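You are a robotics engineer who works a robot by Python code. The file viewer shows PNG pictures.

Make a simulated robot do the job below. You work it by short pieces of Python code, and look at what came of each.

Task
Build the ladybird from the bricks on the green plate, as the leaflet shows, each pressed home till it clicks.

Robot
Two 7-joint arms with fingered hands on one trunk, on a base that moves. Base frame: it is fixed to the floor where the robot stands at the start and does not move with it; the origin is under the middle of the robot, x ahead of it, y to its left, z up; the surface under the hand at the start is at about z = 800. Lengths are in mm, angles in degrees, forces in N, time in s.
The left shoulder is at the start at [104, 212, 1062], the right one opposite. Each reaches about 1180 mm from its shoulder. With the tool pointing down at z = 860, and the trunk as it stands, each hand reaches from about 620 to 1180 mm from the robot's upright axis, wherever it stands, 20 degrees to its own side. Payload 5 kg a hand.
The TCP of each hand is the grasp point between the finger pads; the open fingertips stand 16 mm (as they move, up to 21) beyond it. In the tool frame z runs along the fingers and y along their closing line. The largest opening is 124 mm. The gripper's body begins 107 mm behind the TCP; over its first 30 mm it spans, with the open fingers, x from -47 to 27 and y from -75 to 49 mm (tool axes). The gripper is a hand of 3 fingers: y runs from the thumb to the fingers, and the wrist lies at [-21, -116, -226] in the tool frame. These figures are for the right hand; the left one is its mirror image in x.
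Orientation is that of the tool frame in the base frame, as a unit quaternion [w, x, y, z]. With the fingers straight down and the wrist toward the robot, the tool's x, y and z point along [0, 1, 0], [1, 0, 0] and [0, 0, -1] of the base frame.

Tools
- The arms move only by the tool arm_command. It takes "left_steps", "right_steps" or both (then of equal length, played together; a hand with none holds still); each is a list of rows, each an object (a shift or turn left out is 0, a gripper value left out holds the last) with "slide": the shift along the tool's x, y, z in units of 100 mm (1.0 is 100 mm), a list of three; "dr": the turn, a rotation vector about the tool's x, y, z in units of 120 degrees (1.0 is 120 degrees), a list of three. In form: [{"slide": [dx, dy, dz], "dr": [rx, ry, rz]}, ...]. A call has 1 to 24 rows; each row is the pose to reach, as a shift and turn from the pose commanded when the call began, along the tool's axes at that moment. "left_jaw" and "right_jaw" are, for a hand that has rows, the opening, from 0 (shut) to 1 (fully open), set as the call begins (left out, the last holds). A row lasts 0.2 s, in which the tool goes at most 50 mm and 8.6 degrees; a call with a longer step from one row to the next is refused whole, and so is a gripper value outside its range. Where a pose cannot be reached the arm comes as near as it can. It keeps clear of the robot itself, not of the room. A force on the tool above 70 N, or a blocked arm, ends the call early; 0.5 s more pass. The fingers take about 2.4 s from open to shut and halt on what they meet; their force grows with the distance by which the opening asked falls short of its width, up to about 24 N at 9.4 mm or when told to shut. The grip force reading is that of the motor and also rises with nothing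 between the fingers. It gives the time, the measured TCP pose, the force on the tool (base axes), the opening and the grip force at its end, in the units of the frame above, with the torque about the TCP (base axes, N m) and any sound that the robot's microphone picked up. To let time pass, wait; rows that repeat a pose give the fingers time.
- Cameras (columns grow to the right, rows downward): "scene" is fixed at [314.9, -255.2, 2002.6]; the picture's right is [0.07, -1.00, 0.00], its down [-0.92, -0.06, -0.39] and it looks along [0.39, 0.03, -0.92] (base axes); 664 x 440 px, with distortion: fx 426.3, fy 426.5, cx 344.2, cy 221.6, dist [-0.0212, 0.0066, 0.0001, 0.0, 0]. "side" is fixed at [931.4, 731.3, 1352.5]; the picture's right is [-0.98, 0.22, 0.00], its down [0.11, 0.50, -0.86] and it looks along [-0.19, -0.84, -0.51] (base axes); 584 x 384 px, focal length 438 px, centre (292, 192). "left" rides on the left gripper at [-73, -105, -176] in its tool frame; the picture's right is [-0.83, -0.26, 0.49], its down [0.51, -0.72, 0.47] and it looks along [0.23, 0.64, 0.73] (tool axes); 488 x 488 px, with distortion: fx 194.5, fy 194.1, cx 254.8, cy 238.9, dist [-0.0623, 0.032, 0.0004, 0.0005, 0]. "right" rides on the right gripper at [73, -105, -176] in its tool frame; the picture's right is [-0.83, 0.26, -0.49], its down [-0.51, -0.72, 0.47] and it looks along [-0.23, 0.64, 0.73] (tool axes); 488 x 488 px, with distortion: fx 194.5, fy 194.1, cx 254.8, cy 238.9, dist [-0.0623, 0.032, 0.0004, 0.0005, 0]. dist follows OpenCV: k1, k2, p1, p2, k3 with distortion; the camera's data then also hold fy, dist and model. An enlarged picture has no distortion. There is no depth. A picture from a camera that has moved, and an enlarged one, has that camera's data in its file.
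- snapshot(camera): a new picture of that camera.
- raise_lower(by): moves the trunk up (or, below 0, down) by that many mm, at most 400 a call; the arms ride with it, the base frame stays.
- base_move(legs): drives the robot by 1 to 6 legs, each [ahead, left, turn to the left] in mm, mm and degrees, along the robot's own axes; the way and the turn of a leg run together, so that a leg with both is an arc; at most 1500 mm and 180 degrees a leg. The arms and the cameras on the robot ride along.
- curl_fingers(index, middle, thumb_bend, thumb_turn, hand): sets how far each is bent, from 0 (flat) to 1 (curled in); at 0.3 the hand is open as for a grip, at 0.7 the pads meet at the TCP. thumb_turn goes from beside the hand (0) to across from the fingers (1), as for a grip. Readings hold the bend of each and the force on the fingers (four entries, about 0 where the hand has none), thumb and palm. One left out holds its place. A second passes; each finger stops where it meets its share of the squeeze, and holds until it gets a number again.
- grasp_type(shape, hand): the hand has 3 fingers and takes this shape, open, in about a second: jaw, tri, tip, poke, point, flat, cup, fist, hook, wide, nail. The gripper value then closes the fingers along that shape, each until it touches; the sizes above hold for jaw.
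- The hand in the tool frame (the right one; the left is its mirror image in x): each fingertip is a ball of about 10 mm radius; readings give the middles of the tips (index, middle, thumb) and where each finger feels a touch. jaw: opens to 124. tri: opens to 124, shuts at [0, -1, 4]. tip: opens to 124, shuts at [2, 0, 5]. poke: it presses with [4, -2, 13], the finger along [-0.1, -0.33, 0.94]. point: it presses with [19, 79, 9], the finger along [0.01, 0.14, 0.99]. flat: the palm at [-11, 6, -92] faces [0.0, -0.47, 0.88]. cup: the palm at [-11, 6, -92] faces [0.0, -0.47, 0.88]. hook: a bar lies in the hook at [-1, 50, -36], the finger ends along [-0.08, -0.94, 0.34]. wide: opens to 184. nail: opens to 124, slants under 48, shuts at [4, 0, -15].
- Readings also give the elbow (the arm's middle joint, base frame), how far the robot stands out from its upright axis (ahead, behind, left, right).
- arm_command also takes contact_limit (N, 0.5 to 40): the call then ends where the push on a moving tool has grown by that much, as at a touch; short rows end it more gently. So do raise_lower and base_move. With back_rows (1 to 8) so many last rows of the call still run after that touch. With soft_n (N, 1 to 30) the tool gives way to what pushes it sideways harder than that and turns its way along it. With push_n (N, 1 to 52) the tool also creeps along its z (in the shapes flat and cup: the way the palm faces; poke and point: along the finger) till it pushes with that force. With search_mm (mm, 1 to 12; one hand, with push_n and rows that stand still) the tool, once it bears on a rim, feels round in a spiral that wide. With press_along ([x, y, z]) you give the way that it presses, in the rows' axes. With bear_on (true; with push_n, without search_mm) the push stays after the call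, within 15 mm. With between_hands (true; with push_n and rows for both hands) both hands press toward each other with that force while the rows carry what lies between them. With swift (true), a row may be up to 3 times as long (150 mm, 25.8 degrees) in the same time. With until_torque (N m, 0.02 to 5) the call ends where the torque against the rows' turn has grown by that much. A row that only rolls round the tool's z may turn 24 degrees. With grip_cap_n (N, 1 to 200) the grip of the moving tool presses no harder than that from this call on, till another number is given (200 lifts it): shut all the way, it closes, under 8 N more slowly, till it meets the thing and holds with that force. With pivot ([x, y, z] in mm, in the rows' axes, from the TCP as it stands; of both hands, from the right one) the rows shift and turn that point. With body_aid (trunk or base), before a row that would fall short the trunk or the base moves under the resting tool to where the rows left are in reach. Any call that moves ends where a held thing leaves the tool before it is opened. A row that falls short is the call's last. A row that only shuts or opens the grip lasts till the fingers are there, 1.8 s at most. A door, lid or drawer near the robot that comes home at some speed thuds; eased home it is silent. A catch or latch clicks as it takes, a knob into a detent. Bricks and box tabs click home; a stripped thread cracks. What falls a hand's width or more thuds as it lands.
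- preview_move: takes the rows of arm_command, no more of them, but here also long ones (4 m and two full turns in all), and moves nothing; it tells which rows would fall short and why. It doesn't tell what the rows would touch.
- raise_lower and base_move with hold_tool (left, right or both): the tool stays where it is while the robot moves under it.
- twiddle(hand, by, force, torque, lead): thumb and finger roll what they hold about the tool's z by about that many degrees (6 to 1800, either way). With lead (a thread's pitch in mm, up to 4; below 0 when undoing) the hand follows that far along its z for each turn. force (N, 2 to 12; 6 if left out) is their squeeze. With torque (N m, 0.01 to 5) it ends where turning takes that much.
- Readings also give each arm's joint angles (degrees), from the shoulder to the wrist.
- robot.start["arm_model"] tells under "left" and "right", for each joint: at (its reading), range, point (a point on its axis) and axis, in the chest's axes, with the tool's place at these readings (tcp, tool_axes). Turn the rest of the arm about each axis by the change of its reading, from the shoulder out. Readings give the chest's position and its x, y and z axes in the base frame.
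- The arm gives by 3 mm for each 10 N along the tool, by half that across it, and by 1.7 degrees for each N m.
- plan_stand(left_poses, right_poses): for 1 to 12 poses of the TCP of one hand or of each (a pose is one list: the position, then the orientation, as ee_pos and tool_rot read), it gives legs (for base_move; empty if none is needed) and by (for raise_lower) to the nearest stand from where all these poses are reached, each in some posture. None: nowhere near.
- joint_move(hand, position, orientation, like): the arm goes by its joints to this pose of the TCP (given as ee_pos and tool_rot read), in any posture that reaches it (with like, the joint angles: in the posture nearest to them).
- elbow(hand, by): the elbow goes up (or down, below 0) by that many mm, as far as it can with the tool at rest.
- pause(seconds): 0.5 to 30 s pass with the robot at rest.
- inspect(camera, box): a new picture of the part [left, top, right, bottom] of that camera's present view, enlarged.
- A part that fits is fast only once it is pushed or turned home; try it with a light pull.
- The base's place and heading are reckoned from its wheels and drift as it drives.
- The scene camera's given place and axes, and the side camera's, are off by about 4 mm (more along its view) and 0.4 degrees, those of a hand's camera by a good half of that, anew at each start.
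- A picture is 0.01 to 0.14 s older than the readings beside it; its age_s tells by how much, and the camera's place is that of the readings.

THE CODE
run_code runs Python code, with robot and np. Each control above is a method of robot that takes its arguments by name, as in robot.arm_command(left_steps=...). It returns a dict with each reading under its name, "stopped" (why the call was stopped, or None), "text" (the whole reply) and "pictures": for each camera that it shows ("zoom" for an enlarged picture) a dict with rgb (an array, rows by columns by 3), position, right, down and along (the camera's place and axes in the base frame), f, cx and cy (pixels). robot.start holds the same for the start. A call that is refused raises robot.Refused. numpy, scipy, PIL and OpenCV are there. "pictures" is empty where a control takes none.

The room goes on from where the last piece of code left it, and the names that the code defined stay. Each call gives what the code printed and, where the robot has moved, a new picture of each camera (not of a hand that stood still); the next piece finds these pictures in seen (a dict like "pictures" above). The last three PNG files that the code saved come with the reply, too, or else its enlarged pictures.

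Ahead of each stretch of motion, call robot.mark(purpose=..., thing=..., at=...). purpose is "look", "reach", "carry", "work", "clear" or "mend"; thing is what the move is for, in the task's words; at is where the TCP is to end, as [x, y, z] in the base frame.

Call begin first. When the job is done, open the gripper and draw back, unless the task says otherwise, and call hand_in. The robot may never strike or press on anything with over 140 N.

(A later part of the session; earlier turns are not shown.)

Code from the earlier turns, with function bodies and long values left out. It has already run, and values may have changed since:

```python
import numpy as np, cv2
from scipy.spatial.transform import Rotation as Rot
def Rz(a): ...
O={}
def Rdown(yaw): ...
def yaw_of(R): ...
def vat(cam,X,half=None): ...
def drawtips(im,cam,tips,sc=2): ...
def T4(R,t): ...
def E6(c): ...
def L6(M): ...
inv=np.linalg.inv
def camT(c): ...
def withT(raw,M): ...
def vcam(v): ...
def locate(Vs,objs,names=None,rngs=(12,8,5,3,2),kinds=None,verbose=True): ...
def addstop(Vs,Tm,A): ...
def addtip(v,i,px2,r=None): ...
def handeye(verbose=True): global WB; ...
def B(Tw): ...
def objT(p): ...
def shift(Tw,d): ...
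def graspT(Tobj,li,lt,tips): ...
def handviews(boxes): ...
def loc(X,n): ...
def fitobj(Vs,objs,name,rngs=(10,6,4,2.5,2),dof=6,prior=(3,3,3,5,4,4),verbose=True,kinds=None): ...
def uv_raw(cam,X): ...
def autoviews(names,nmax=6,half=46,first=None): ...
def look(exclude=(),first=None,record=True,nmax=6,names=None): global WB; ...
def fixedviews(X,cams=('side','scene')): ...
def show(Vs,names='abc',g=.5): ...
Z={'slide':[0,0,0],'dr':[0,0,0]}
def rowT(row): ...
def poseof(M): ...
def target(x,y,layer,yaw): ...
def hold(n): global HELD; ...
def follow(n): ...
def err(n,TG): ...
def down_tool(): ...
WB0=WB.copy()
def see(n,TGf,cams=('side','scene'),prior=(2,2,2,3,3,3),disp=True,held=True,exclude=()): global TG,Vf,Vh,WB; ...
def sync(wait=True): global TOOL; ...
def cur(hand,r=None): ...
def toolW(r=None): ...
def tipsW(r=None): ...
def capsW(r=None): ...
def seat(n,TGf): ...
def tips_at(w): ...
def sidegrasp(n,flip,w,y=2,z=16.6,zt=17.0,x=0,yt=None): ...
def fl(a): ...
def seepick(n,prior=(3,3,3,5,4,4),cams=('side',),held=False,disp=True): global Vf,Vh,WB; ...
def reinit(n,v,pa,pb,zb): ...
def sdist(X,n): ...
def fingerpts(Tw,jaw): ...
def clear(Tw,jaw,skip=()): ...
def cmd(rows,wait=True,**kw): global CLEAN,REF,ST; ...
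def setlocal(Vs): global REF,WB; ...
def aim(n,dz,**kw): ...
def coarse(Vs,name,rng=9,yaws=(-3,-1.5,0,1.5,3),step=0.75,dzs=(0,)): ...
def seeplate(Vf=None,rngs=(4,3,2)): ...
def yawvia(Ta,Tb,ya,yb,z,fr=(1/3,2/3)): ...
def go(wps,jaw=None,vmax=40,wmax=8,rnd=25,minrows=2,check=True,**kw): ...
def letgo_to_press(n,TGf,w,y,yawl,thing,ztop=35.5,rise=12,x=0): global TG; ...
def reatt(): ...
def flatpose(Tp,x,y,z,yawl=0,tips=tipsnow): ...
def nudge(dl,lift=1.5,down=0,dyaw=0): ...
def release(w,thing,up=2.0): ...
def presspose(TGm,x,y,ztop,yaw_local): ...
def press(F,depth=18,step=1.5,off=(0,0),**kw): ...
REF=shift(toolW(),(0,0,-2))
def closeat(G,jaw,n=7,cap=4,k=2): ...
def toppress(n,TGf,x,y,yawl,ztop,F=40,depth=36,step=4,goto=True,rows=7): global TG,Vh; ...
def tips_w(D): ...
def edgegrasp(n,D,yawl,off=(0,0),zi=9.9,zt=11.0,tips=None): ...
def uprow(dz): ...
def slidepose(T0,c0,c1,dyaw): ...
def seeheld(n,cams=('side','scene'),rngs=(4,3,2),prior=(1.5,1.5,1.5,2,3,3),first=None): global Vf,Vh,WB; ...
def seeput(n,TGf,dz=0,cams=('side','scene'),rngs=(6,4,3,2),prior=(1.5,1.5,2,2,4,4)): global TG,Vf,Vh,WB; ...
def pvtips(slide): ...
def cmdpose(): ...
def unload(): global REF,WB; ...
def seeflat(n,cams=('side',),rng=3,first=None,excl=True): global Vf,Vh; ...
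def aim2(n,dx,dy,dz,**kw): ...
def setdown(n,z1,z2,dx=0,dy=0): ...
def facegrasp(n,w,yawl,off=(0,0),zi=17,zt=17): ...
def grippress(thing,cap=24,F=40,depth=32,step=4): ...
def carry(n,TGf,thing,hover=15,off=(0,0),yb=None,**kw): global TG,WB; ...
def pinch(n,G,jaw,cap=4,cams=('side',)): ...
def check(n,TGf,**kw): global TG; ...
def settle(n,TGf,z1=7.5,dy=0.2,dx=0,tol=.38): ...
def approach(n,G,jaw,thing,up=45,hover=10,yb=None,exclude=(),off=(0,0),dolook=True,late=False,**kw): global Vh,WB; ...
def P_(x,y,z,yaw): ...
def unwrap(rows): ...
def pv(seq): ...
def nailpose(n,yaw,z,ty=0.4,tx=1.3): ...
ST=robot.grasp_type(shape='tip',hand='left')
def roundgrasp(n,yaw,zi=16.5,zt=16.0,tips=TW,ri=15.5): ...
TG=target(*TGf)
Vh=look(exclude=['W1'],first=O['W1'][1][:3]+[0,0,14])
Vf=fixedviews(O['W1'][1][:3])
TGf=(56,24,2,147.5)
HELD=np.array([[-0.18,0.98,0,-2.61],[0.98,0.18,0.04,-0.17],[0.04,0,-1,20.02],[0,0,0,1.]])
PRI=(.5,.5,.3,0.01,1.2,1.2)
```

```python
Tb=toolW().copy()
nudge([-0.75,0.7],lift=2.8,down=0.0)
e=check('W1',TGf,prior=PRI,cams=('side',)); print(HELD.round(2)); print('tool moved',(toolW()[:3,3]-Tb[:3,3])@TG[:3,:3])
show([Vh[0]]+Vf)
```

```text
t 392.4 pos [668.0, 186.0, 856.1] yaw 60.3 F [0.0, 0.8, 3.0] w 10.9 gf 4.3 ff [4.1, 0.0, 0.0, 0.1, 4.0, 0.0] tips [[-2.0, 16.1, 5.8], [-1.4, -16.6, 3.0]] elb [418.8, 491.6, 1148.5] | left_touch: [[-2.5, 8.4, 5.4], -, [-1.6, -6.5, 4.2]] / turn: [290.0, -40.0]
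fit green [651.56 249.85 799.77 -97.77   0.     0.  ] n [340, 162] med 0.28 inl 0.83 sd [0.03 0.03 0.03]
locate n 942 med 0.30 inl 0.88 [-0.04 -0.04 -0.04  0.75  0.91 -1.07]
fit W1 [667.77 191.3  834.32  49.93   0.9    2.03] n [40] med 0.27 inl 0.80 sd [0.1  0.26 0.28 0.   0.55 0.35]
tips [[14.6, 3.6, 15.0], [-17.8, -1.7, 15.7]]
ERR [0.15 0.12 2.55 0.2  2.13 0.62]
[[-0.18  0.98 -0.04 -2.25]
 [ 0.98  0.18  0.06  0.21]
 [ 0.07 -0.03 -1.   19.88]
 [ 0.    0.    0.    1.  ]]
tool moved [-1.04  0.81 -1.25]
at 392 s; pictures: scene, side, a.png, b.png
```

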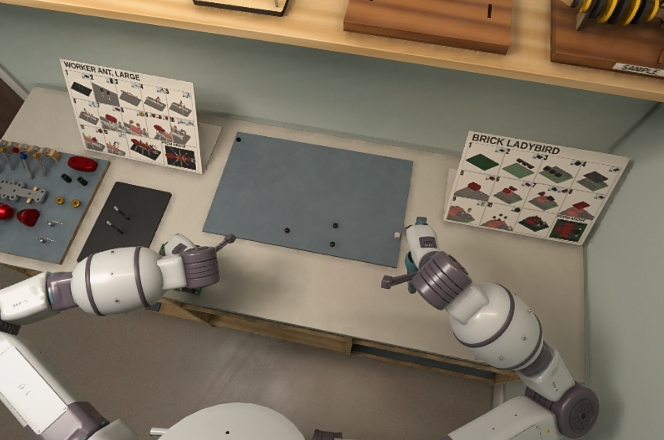

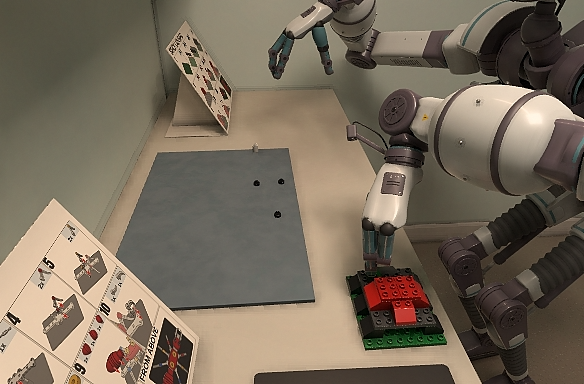

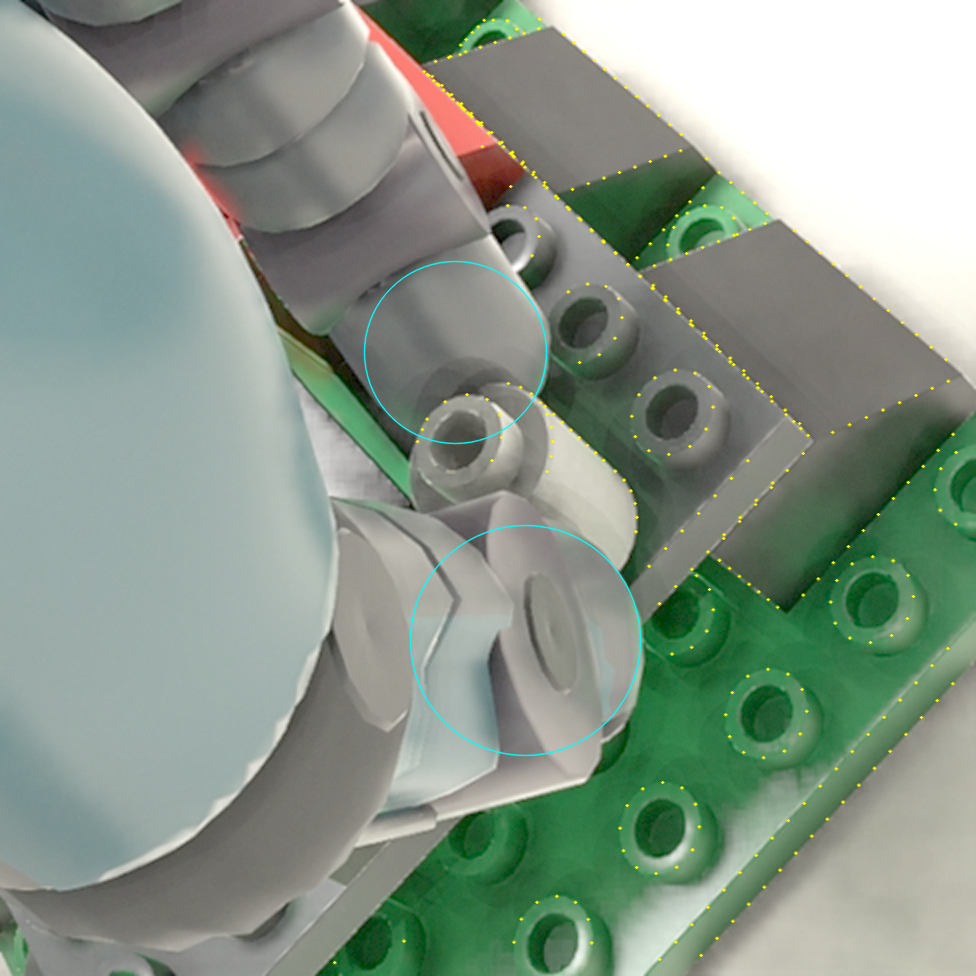

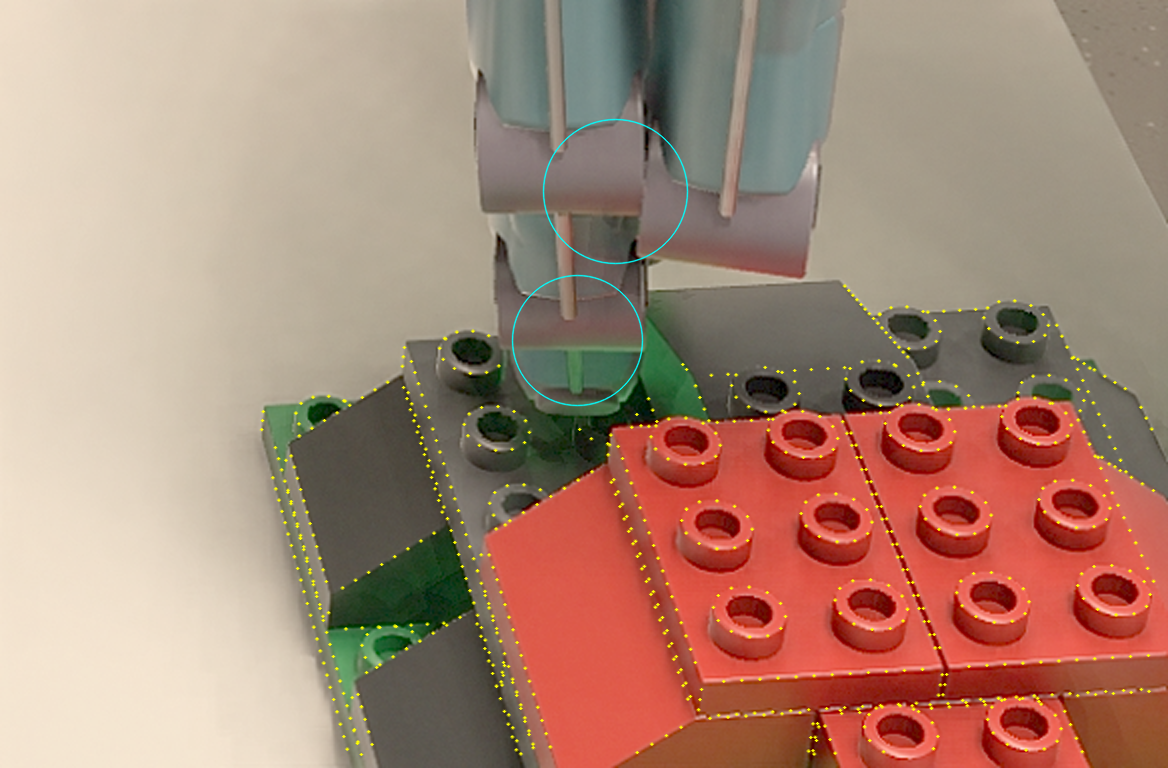

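```python
robot.mark(purpose='work',thing='white round brick',at=fl(cur('left')[0]-[0,0,2.6]))
cmd([uprow(-0.7)]*2,left_jaw=0,grip_cap_n=14,wait=False)
r=press(13,depth=14,step=1.5,off=(-0.1,0.4))
e=check('W1',TGf,prior=(.8,.8,.8,0.01,2,2),cams=('side',)); print(HELD.round(2))
show([Vh[0]]+Vf)
```

```text
t 393.3 pos [667.4, 187.0, 854.0] yaw 60.3 F [0.1, 0.2, 1.5] w 12.1 gf 13.8 ff [14.0, 0.1, 0.1, 0.0, 13.2, 0.0] tips [[-3.3, 15.4, 5.2], [-0.7, -14.5, 3.5]] elb [421.9, 494.4, 1143.8] | left_touch: [[-2.5, 7.9, 5.0], -, [-1.7, -7.3, 3.9]] / turn: [290.0, -40.0]
t 395.6 pos [667.4, 186.4, 850.1] yaw 60.3 F [-0.1, 1.0, 3.7] w 12.9 gf 14.3 ff [14.2, 0.0, 0.0, 0.0, 13.3, 0.0] tips [[-3.3, 15.4, 5.2], [-0.7, -14.5, 3.5]] elb [420.8, 493.0, 1140.5] STOPPED:stopped in row 9 (left hand): force | left_touch: [[-2.5, 9.3, 3.8], -, [-2.5, -7.4, 2.9]] / turn: [290.0, -40.0] / heard: click
fit green [652.39 249.36 799.77 -97.63   0.     0.  ] n [346, 159] med 0.28 inl 0.87 sd [0.03 0.03 0.03]
locate n 753 med 0.30 inl 0.86 [-0.01 -0.1   0.03 -0.57 -0.22 -1.67]
fit W1 [668.85 191.38 830.8   49.93  -0.06  -0.12] n [32] med 0.41 inl 0.76 sd [0.13 0.6  0.65 0.   1.28 0.47]
tips [[13.5, 2.0, 15.2], [-16.4, -0.9, 15.2]]
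ERR [ 0.62  0.37 -0.97  0.06 -0.13 -0.03]
[[-0.18  0.98 -0.   -2.77]
 [ 0.98  0.18  0.06  0.86]
 [ 0.06  0.01 -1.   19.61]
 [ 0.    0.    0.    1.  ]]
at 396 s; pictures: scene, left, side, a.png, b.png
```

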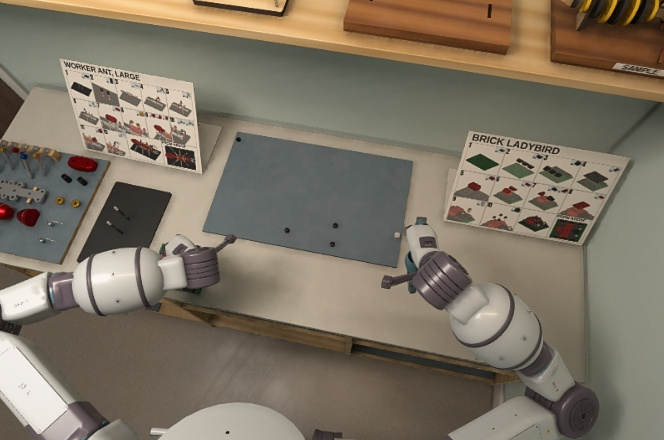

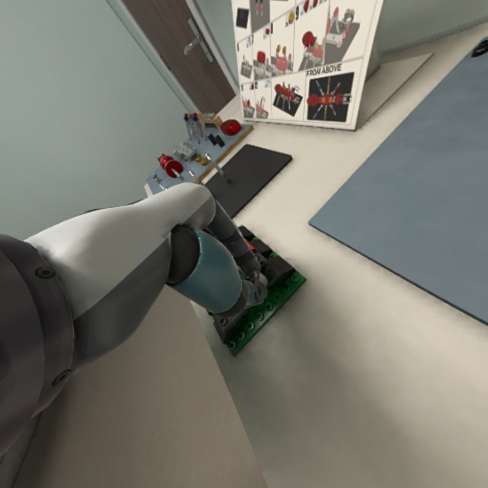

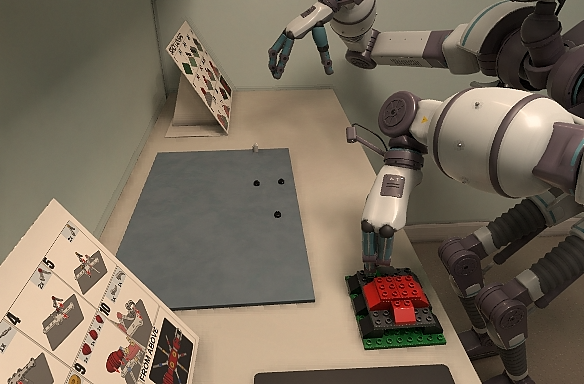

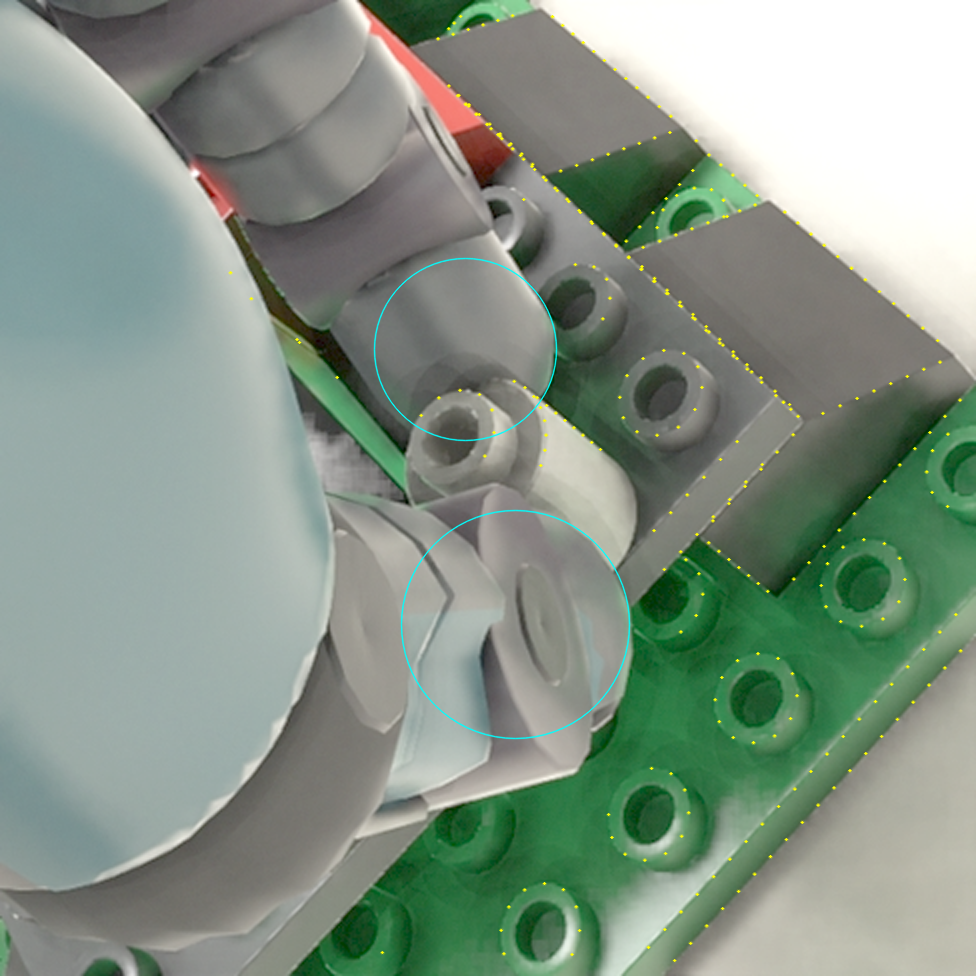

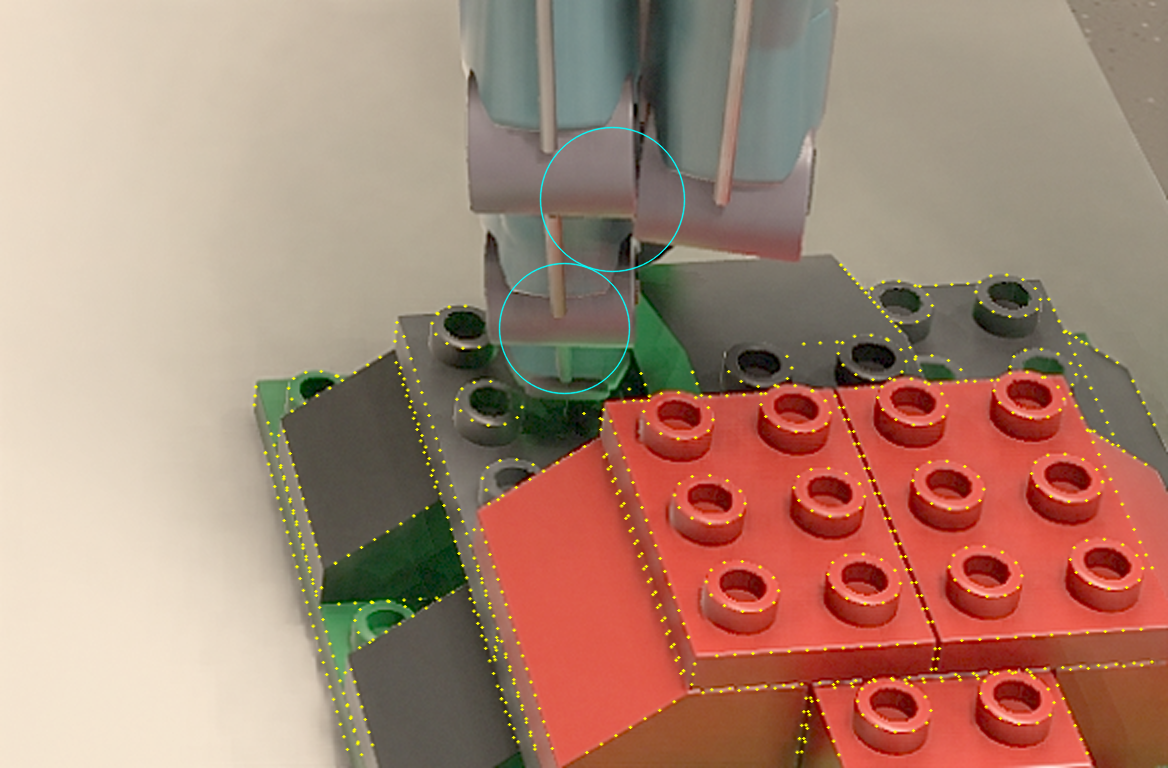

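```python
seat('W1',TGf)
G=roundgrasp('W2',-88); print(yaw_of(G[:3,:3]))
unload(); WB=WB0.copy(); p0,R0=B(REF)
TGf=(56,-24,2,25+88); TG=target(*TGf)
Gp=TG@inv(inv(G)@T4(np.eye(3),O['W2'][1][:3])); print(yaw_of(Gp[:3,:3]), clear(Gp,12))
pv([shift(REF,(0,0,55)),shift(G,(0,0,75)),G,shift(G,(0,0,70)),shift(Gp,(0,0,50)),Gp])
# distance of hand camera / wrist to the right hand along the way
RH=np.array([[720,-397,1016],[720,-422,1016],[576,-406,1018],[720,-405,1070],[690,-405,1120],[600,-405,1100],[620,-410,1170],[543,-333,1196],[532,-427,1246.]])
A=shift(REF,(0,0,55)); Bq=shift(G,(0,0,75))
for f in np.linspace(0,1,11):
    T_=T4(Rdown(60+(-83-60)*f),A[:3,3]*(1-f)+Bq[:3,3]*f)
    pts=np.array([[-73,-105,-176,1],[21,-116,-226,1],[0,40,-90,1],[0,-60,-160,1.]])@T_.T
    print(round(f,1),np.linalg.norm(pts[:,None,:3]-RH[None],axis=2).min(1).round(0))
```

```text
-82.68638589483636
cmdpose res 0.2 vs reading [-1.2  0.5  1.7] [ 0.16  0.25 -0.2 ]
-67.32074282386584 {'K': [1.3, 3.6, 27.7, 26.7], 'G1': [6.9, 1.1, 39.7, 38.6], 'P1': [44.1, 6.2, 24.5, 23.5]}
every row is in reach
0.0 [435. 442. 611. 499.]
0.1 [377. 406. 559. 454.]
0.2 [329. 375. 495. 412.]
0.3 [288. 347. 429. 373.]
0.4 [255. 321. 362. 339.]
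0.5 [229. 297. 297. 308.]
0.6 [209. 276. 233. 275.]
0.7 [194. 259. 173. 229.]
0.8 [185. 243. 119. 183.]
0.9 [155. 204.  82. 138.]
1.0 [116. 168.  78. 101.]
at 396 s; pictures: scene, side
```

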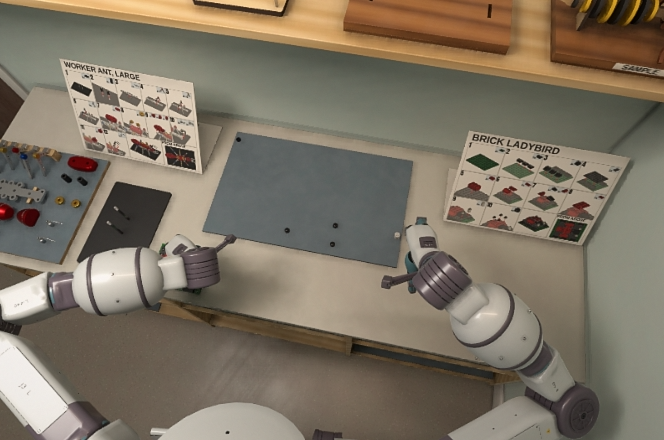

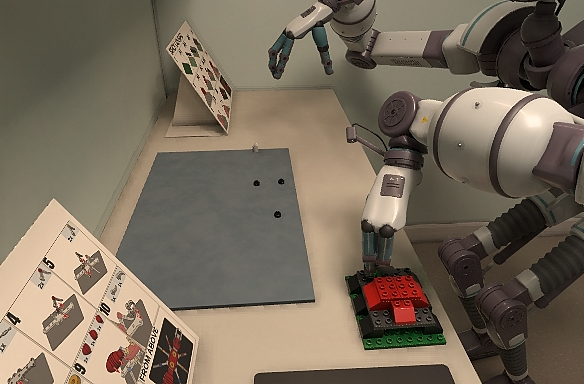

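```python
release(25,'white round brick',up=1.5)
assert ST['left_finger forces'][0]<1 and ST['left_finger forces'][4]<1
robot.mark(purpose='reach',thing='second white round brick',at=fl(B(G)[0]))
go([B(shift(REF,(0,0,46))),B(shift(G,(0,0,42))),B(shift(G,(0,0,12)))],grip_cap_n=4)
seeplate()
Vh=look(first=O['W2'][1][:3]+[0,0,14]); Vf=fixedviews(O['W2'][1][:3])
Rl=Rz(-88); print(((tipsW()-O['W2'][1][:3])@Rl)[[0,2]].round(1), 'to go',G[:3,3]-toolW()[:3,3], WB[:3,3])
show([Vh[0]]+Vf)
```

```text
t 396.7 pos [667.3, 186.4, 850.5] yaw 60.3 F [0.8, -0.3, 0.9] w 23.8 gf 0.1 ff [0.0, 0.0, 0.0, 0.0, 0.0, 0.0] tips [[-1.6, 22.4, 4.4], [-0.4, -21.7, 3.0]] elb [420.8, 493.0, 1140.5] | left_mean force: [0.2, -0.02, 0.93] / turn: [290.0, -40.0]
t 401.4 pos [791.1, -389.9, 841.0] yaw -82.8 F [-0.4, 0.0, 0.5] w 26.9 gf 0.1 ff [0.0, 0.0, 0.0, 0.1, 0.1, 0.1] tips [[-2.6, 23.0, 4.9], [-0.3, -23.7, 2.0]] elb [616.0, 142.0, 1077.9] | turn: [90.0, -70.0]
fit green [652.3  249.32 799.77 -97.68   0.     0.  ] n [309, 351] med 0.23 inl 0.86 sd [0.03 0.03 0.02]
locate n 64 med 0.21 inl 0.95 [-0.06  0.15 -0.15 -1.84  0.55  0.87]
[[ 24.    2.9  28.2]
 [-22.8   1.   28.6]] to go [ -1.71   0.21 -11.09] [-3.85  4.99  3.05]
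at 401 s; pictures: scene, left, side, a.png, b.png, c.png
```

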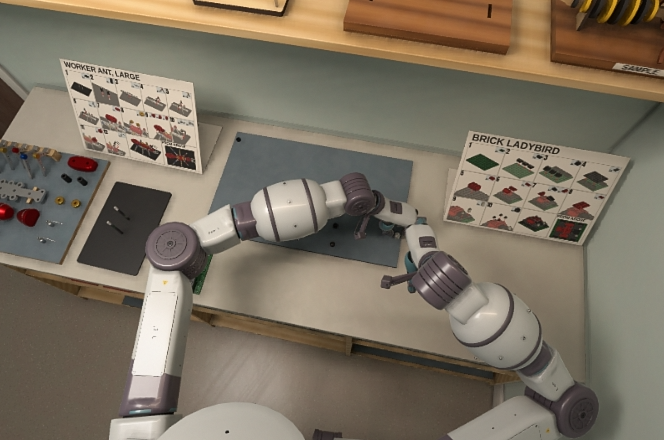

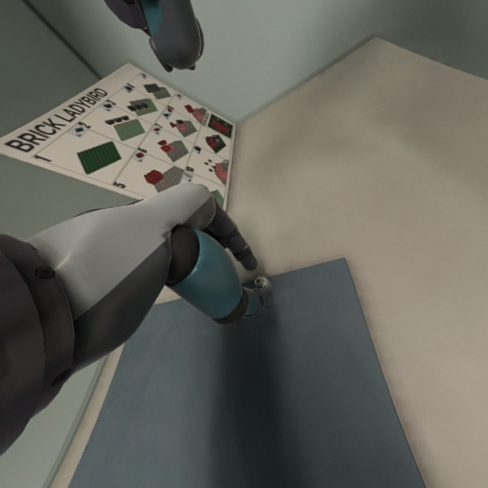

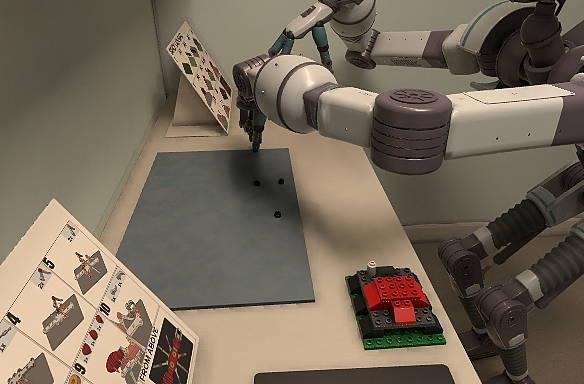

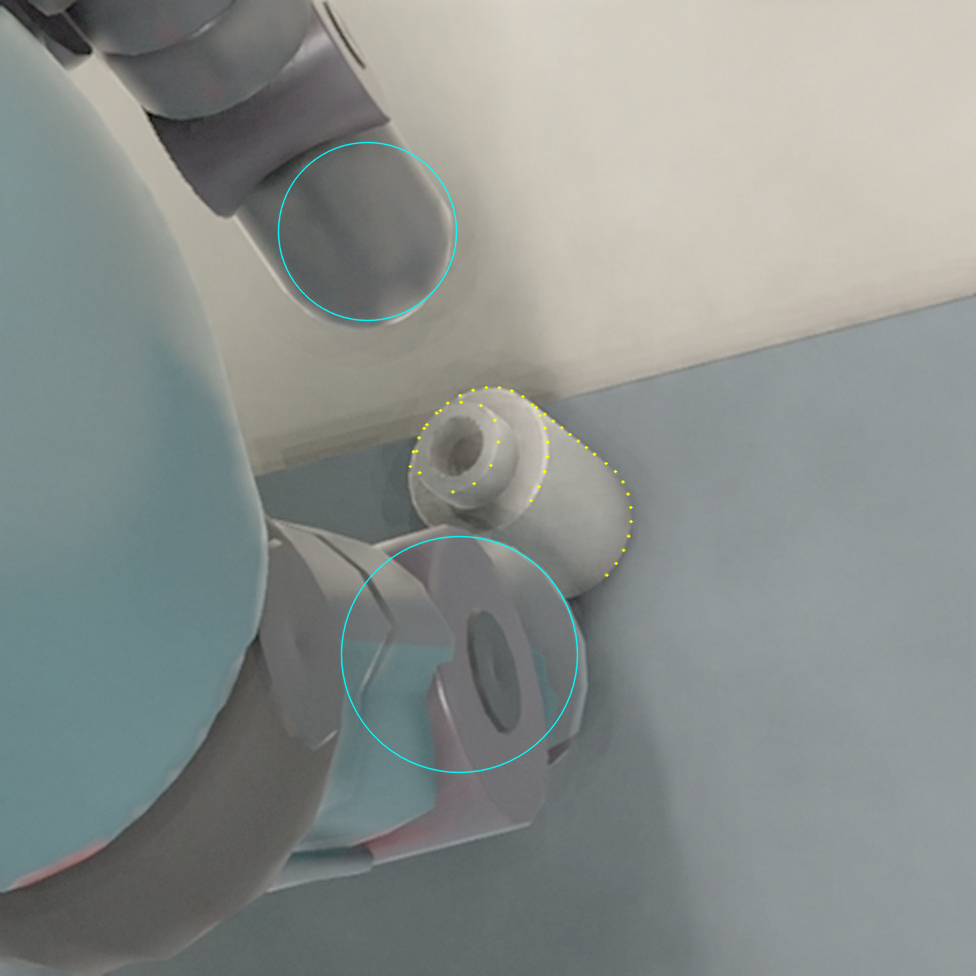

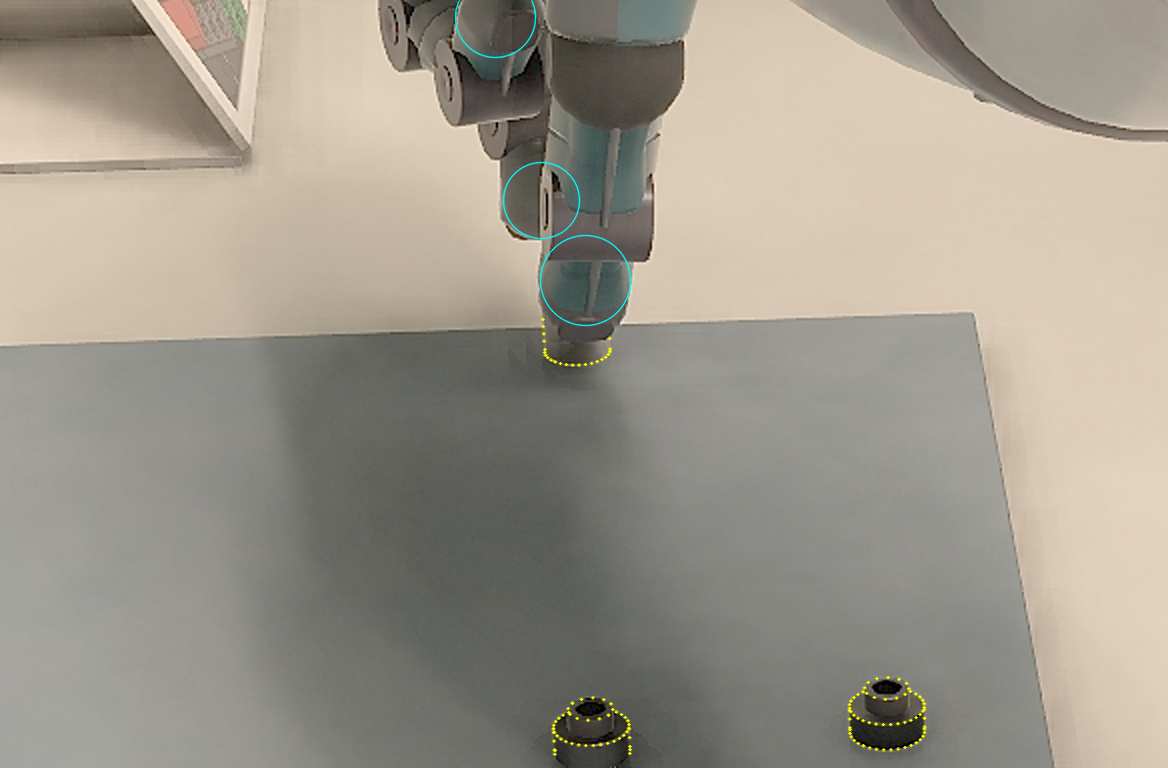

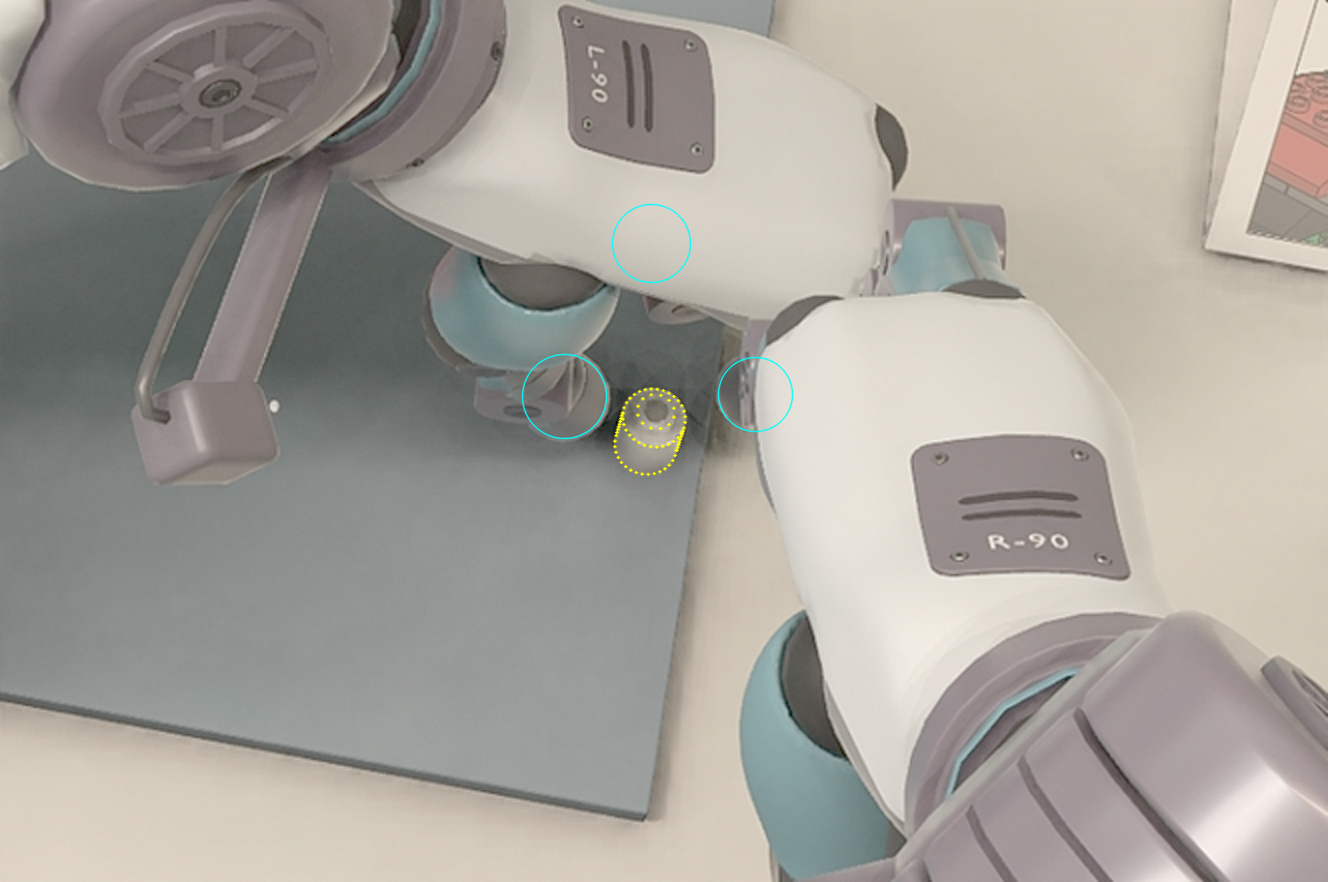

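```python
G2_=shift(G,(0.3,0,0.4))
go([B(shift(G2_,(0,0,4))),B(G2_)],vmax=6,check=False,rnd=2)
Vh=look(first=O['W2'][1][:3]+[0,0,14])
tl=((tipsW()-O['W2'][1][:3])@Rl)[[0,2]]; d=G[:3,3]-toolW()[:3,3]; print(tl.round(1),'to go',d)
assert np.abs(d).max()<3
closeat(shift(toolW(),d*[.8,.8,0]+[0,0,min(max(d[2]+.3,-.8),.8)]),8.8,n=6,cap=4)
if ST['left_finger forces'][0]<1: cmd([Z]*2)
Vh=look(first=O['W2'][1][:3]+[0,0,14],record=False); Wb_=WB.copy(); Vf=fixedviews(O['W2'][1][:3])
fitobj(Vf,O,'W2',rngs=(6,4,3,2),dof=3)
Vh=look(first=O['W2'][1][:3]+[0,0,14],record=False)
hold('W2')
print(((tipsW()-O['W2'][1][:3])@Rl)[[0,2]].round(1)); print(HELD.round(2), toolW()[2,3]-ST['left_ee_pos'][2])
show([Vh[0]]+Vf)
```

```text
t 402.4 pos [789.4, -389.5, 827.8] yaw -82.7 F [-0.2, -0.6, 0.2] w 26.9 gf 0.1 ff [0.1, 0.0, 0.0, 0.0, 0.0, 0.0] tips [[-2.6, 23.0, 4.9], [-0.3, -23.7, 2.0]] elb [614.1, 142.1, 1070.2] | turn: [90.0, -70.0]
locate n 58 med 0.27 inl 0.76 [-0.13 -0.05  0.06 -0.8   0.65 -0.27]
[[ 23.4   1.1  16.4]
 [-23.4  -0.8  16.7]] to go [ 0.11 -0.28  0.78]
t 404.4 pos [789.7, -390.6, 829.8] yaw -82.7 F [-0.7, 0.7, -0.1] w 11.2 gf 3.8 ff [3.6, 0.0, 0.0, 0.0, 3.7, 0.0] tips [[-3.1, 14.8, 4.4], [0.3, -16.8, 2.9]] elb [614.1, 142.1, 1070.2] | left_mean force: [0.0, 0.15, 0.45] / left_touch: [[-3.1, 7.2, 5.8], -, [-0.6, -8.2, 4.4]] / turn: [90.0, -70.0]
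locate n 40 med 0.21 inl 0.85 [-0.01 -0.06 -0.02 -0.84  0.69 -0.9 ]
fit W2 [ 787.88 -385.1   807.62    0.      0.      0.  ] n [9, 47] med 0.28 inl 0.76 sd [0.14 0.19 0.  ]
locate n 40 med 0.21 inl 0.85 [-0.01 -0.06 -0.02 -0.82  0.61 -0.82]
[[ 14.3  -0.4  18.8]
 [-17.5   0.   18.5]]
[[ 0.99  0.13 -0.   -1.31]
 [ 0.13 -0.99  0.06 -0.4 ]
 [ 0.01 -0.06 -1.   22.35]
 [ 0.    0.    0.    1.  ]] 0.15635810319804477
at 404 s; pictures: scene, left, side, a.png, b.png, c.png
```

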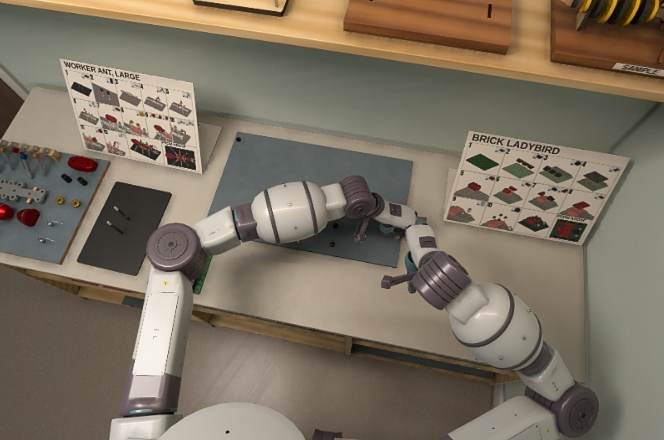

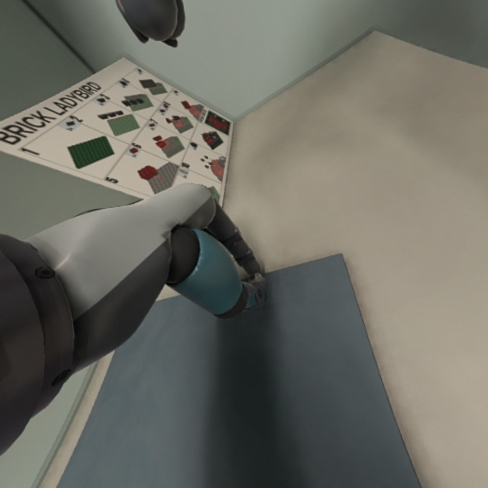

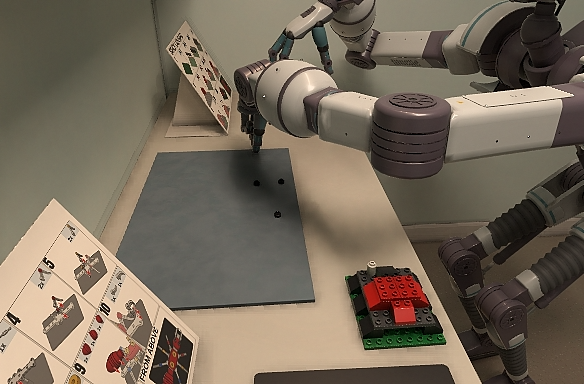

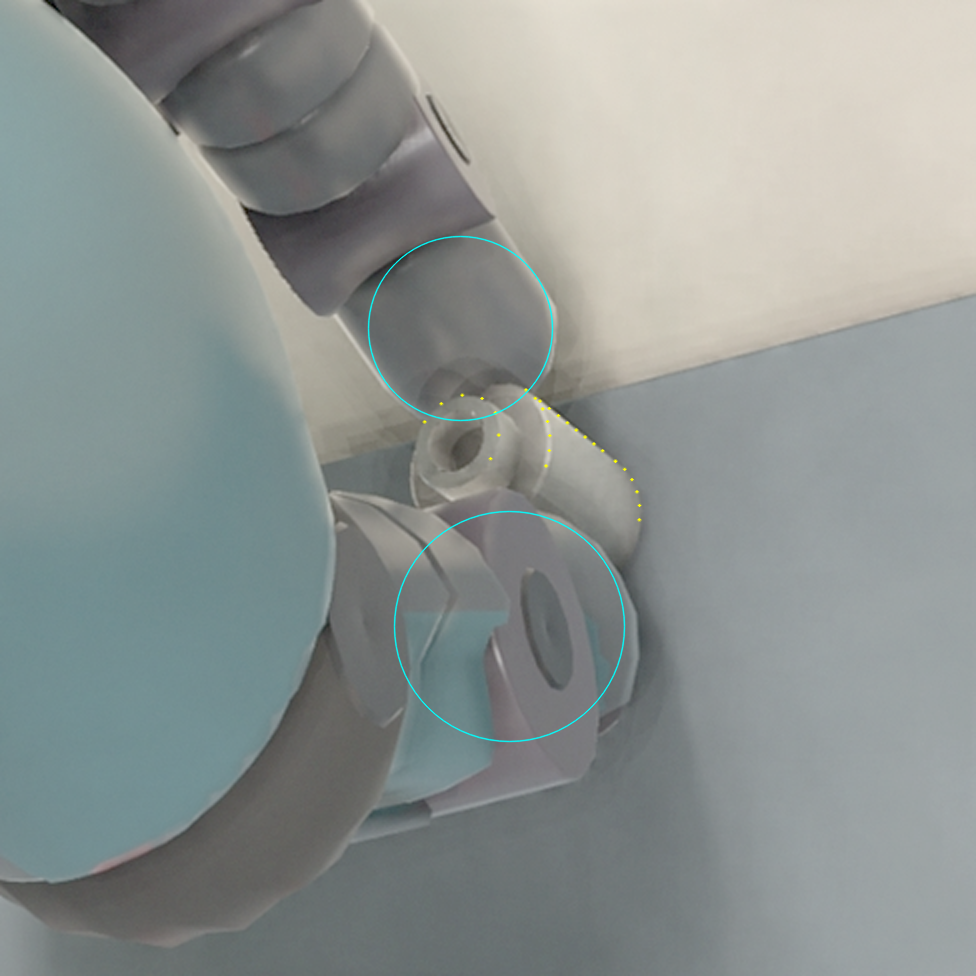

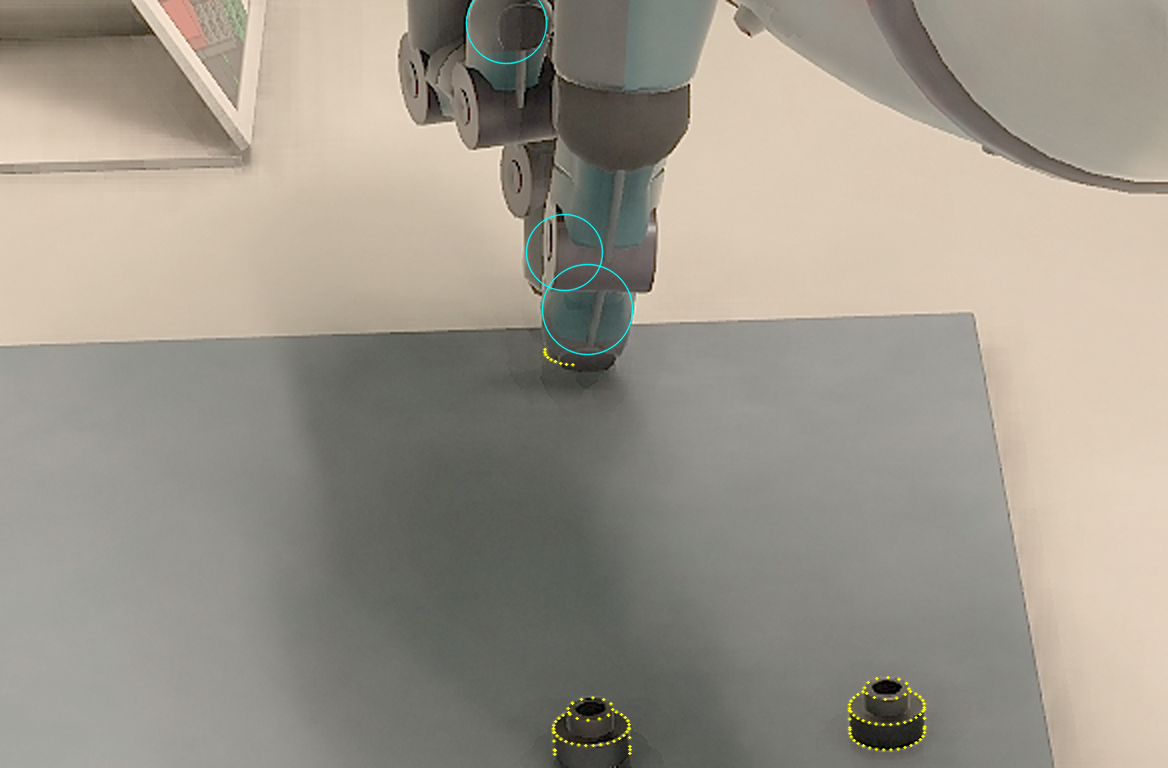

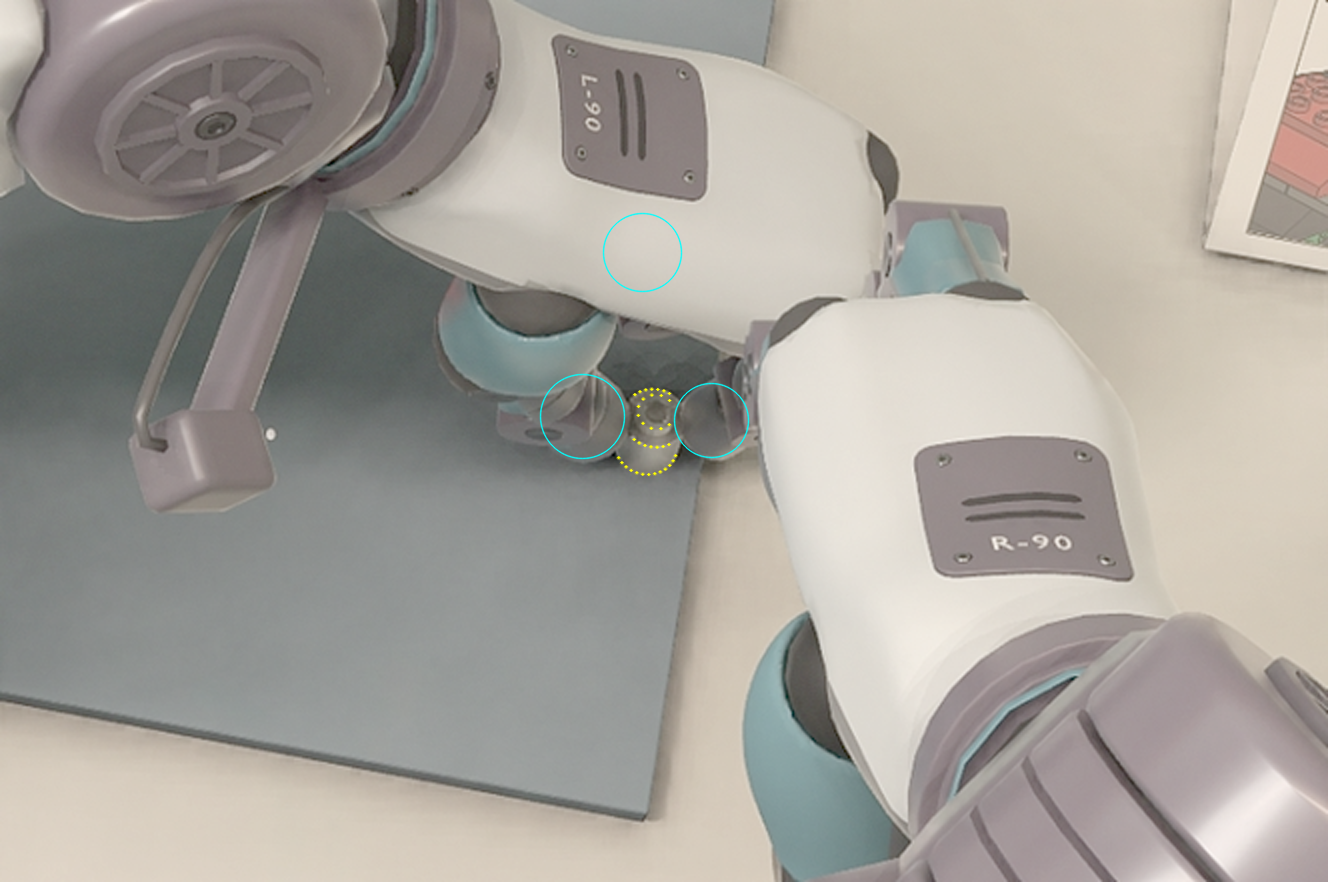

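```python
HELD=inv(shift(toolW(),(0,0,-0.8)))@objT(O['W2'][1])
TG=target(*TGf); Gp=TG@inv(HELD); unload(); WB=WB0.copy()
robot.mark(purpose='carry',thing='second white round brick',at=fl(B(shift(Gp,(0,0,3.4)))[0]))
go([B(shift(REF,(0,0,42))),B(shift(Gp,(0,0,44))),B(shift(Gp,(0,0,13)))])
e=check('W2',TGf,prior=(1.5,1.5,1.5,0.01,2,2)); print(HELD.round(2))
show([Vh[0]]+Vf)
```

```text
cmdpose res 0.2 vs reading [-0.  0.  1.] [0.25 0.25 0.06]
t 408.6 pos [624.2, 192.6, 866.1] yaw -67.5 F [-0.8, -0.6, 0.3] w 11.3 gf 3.9 ff [3.4, 0.0, 0.0, 0.1, 3.4, 0.1] tips [[-3.1, 14.8, 4.4], [-1.1, -17.5, 2.4]] elb [237.4, 580.4, 1078.8] | left_touch: [[-2.9, 7.1, 5.2], -, [-1.1, -7.8, 4.4]] / turn: [170.0, -170.0]
fit green [652.29 249.32 799.77 -97.67   0.     0.  ] n [312, 533] med 0.19 inl 0.90 sd [0.02 0.03 0.02]
locate n 2636 med 0.29 inl 0.86 [ 0.03 -0.04 -0.07 -0.26  0.63  1.06]
fit W2 [620.18 196.54 843.79  15.1    0.22   0.66] n [35, 48, 54] med 0.27 inl 0.84 sd [0.08 0.1  0.08 0.   0.37 0.27]
tips [[1.0, -15.2, 17.8], [-1.1, 17.1, 17.7]]
ERR [-0.94 -0.25 12.02 -0.22  0.38  0.58]
[[ 0.99  0.13  0.   -2.27]
 [ 0.13 -0.99  0.06 -1.57]
 [ 0.01 -0.06 -1.   21.14]
 [ 0.    0.    0.    1.  ]]
at 409 s; pictures: scene, left, side, a.png, b.png, c.png
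```

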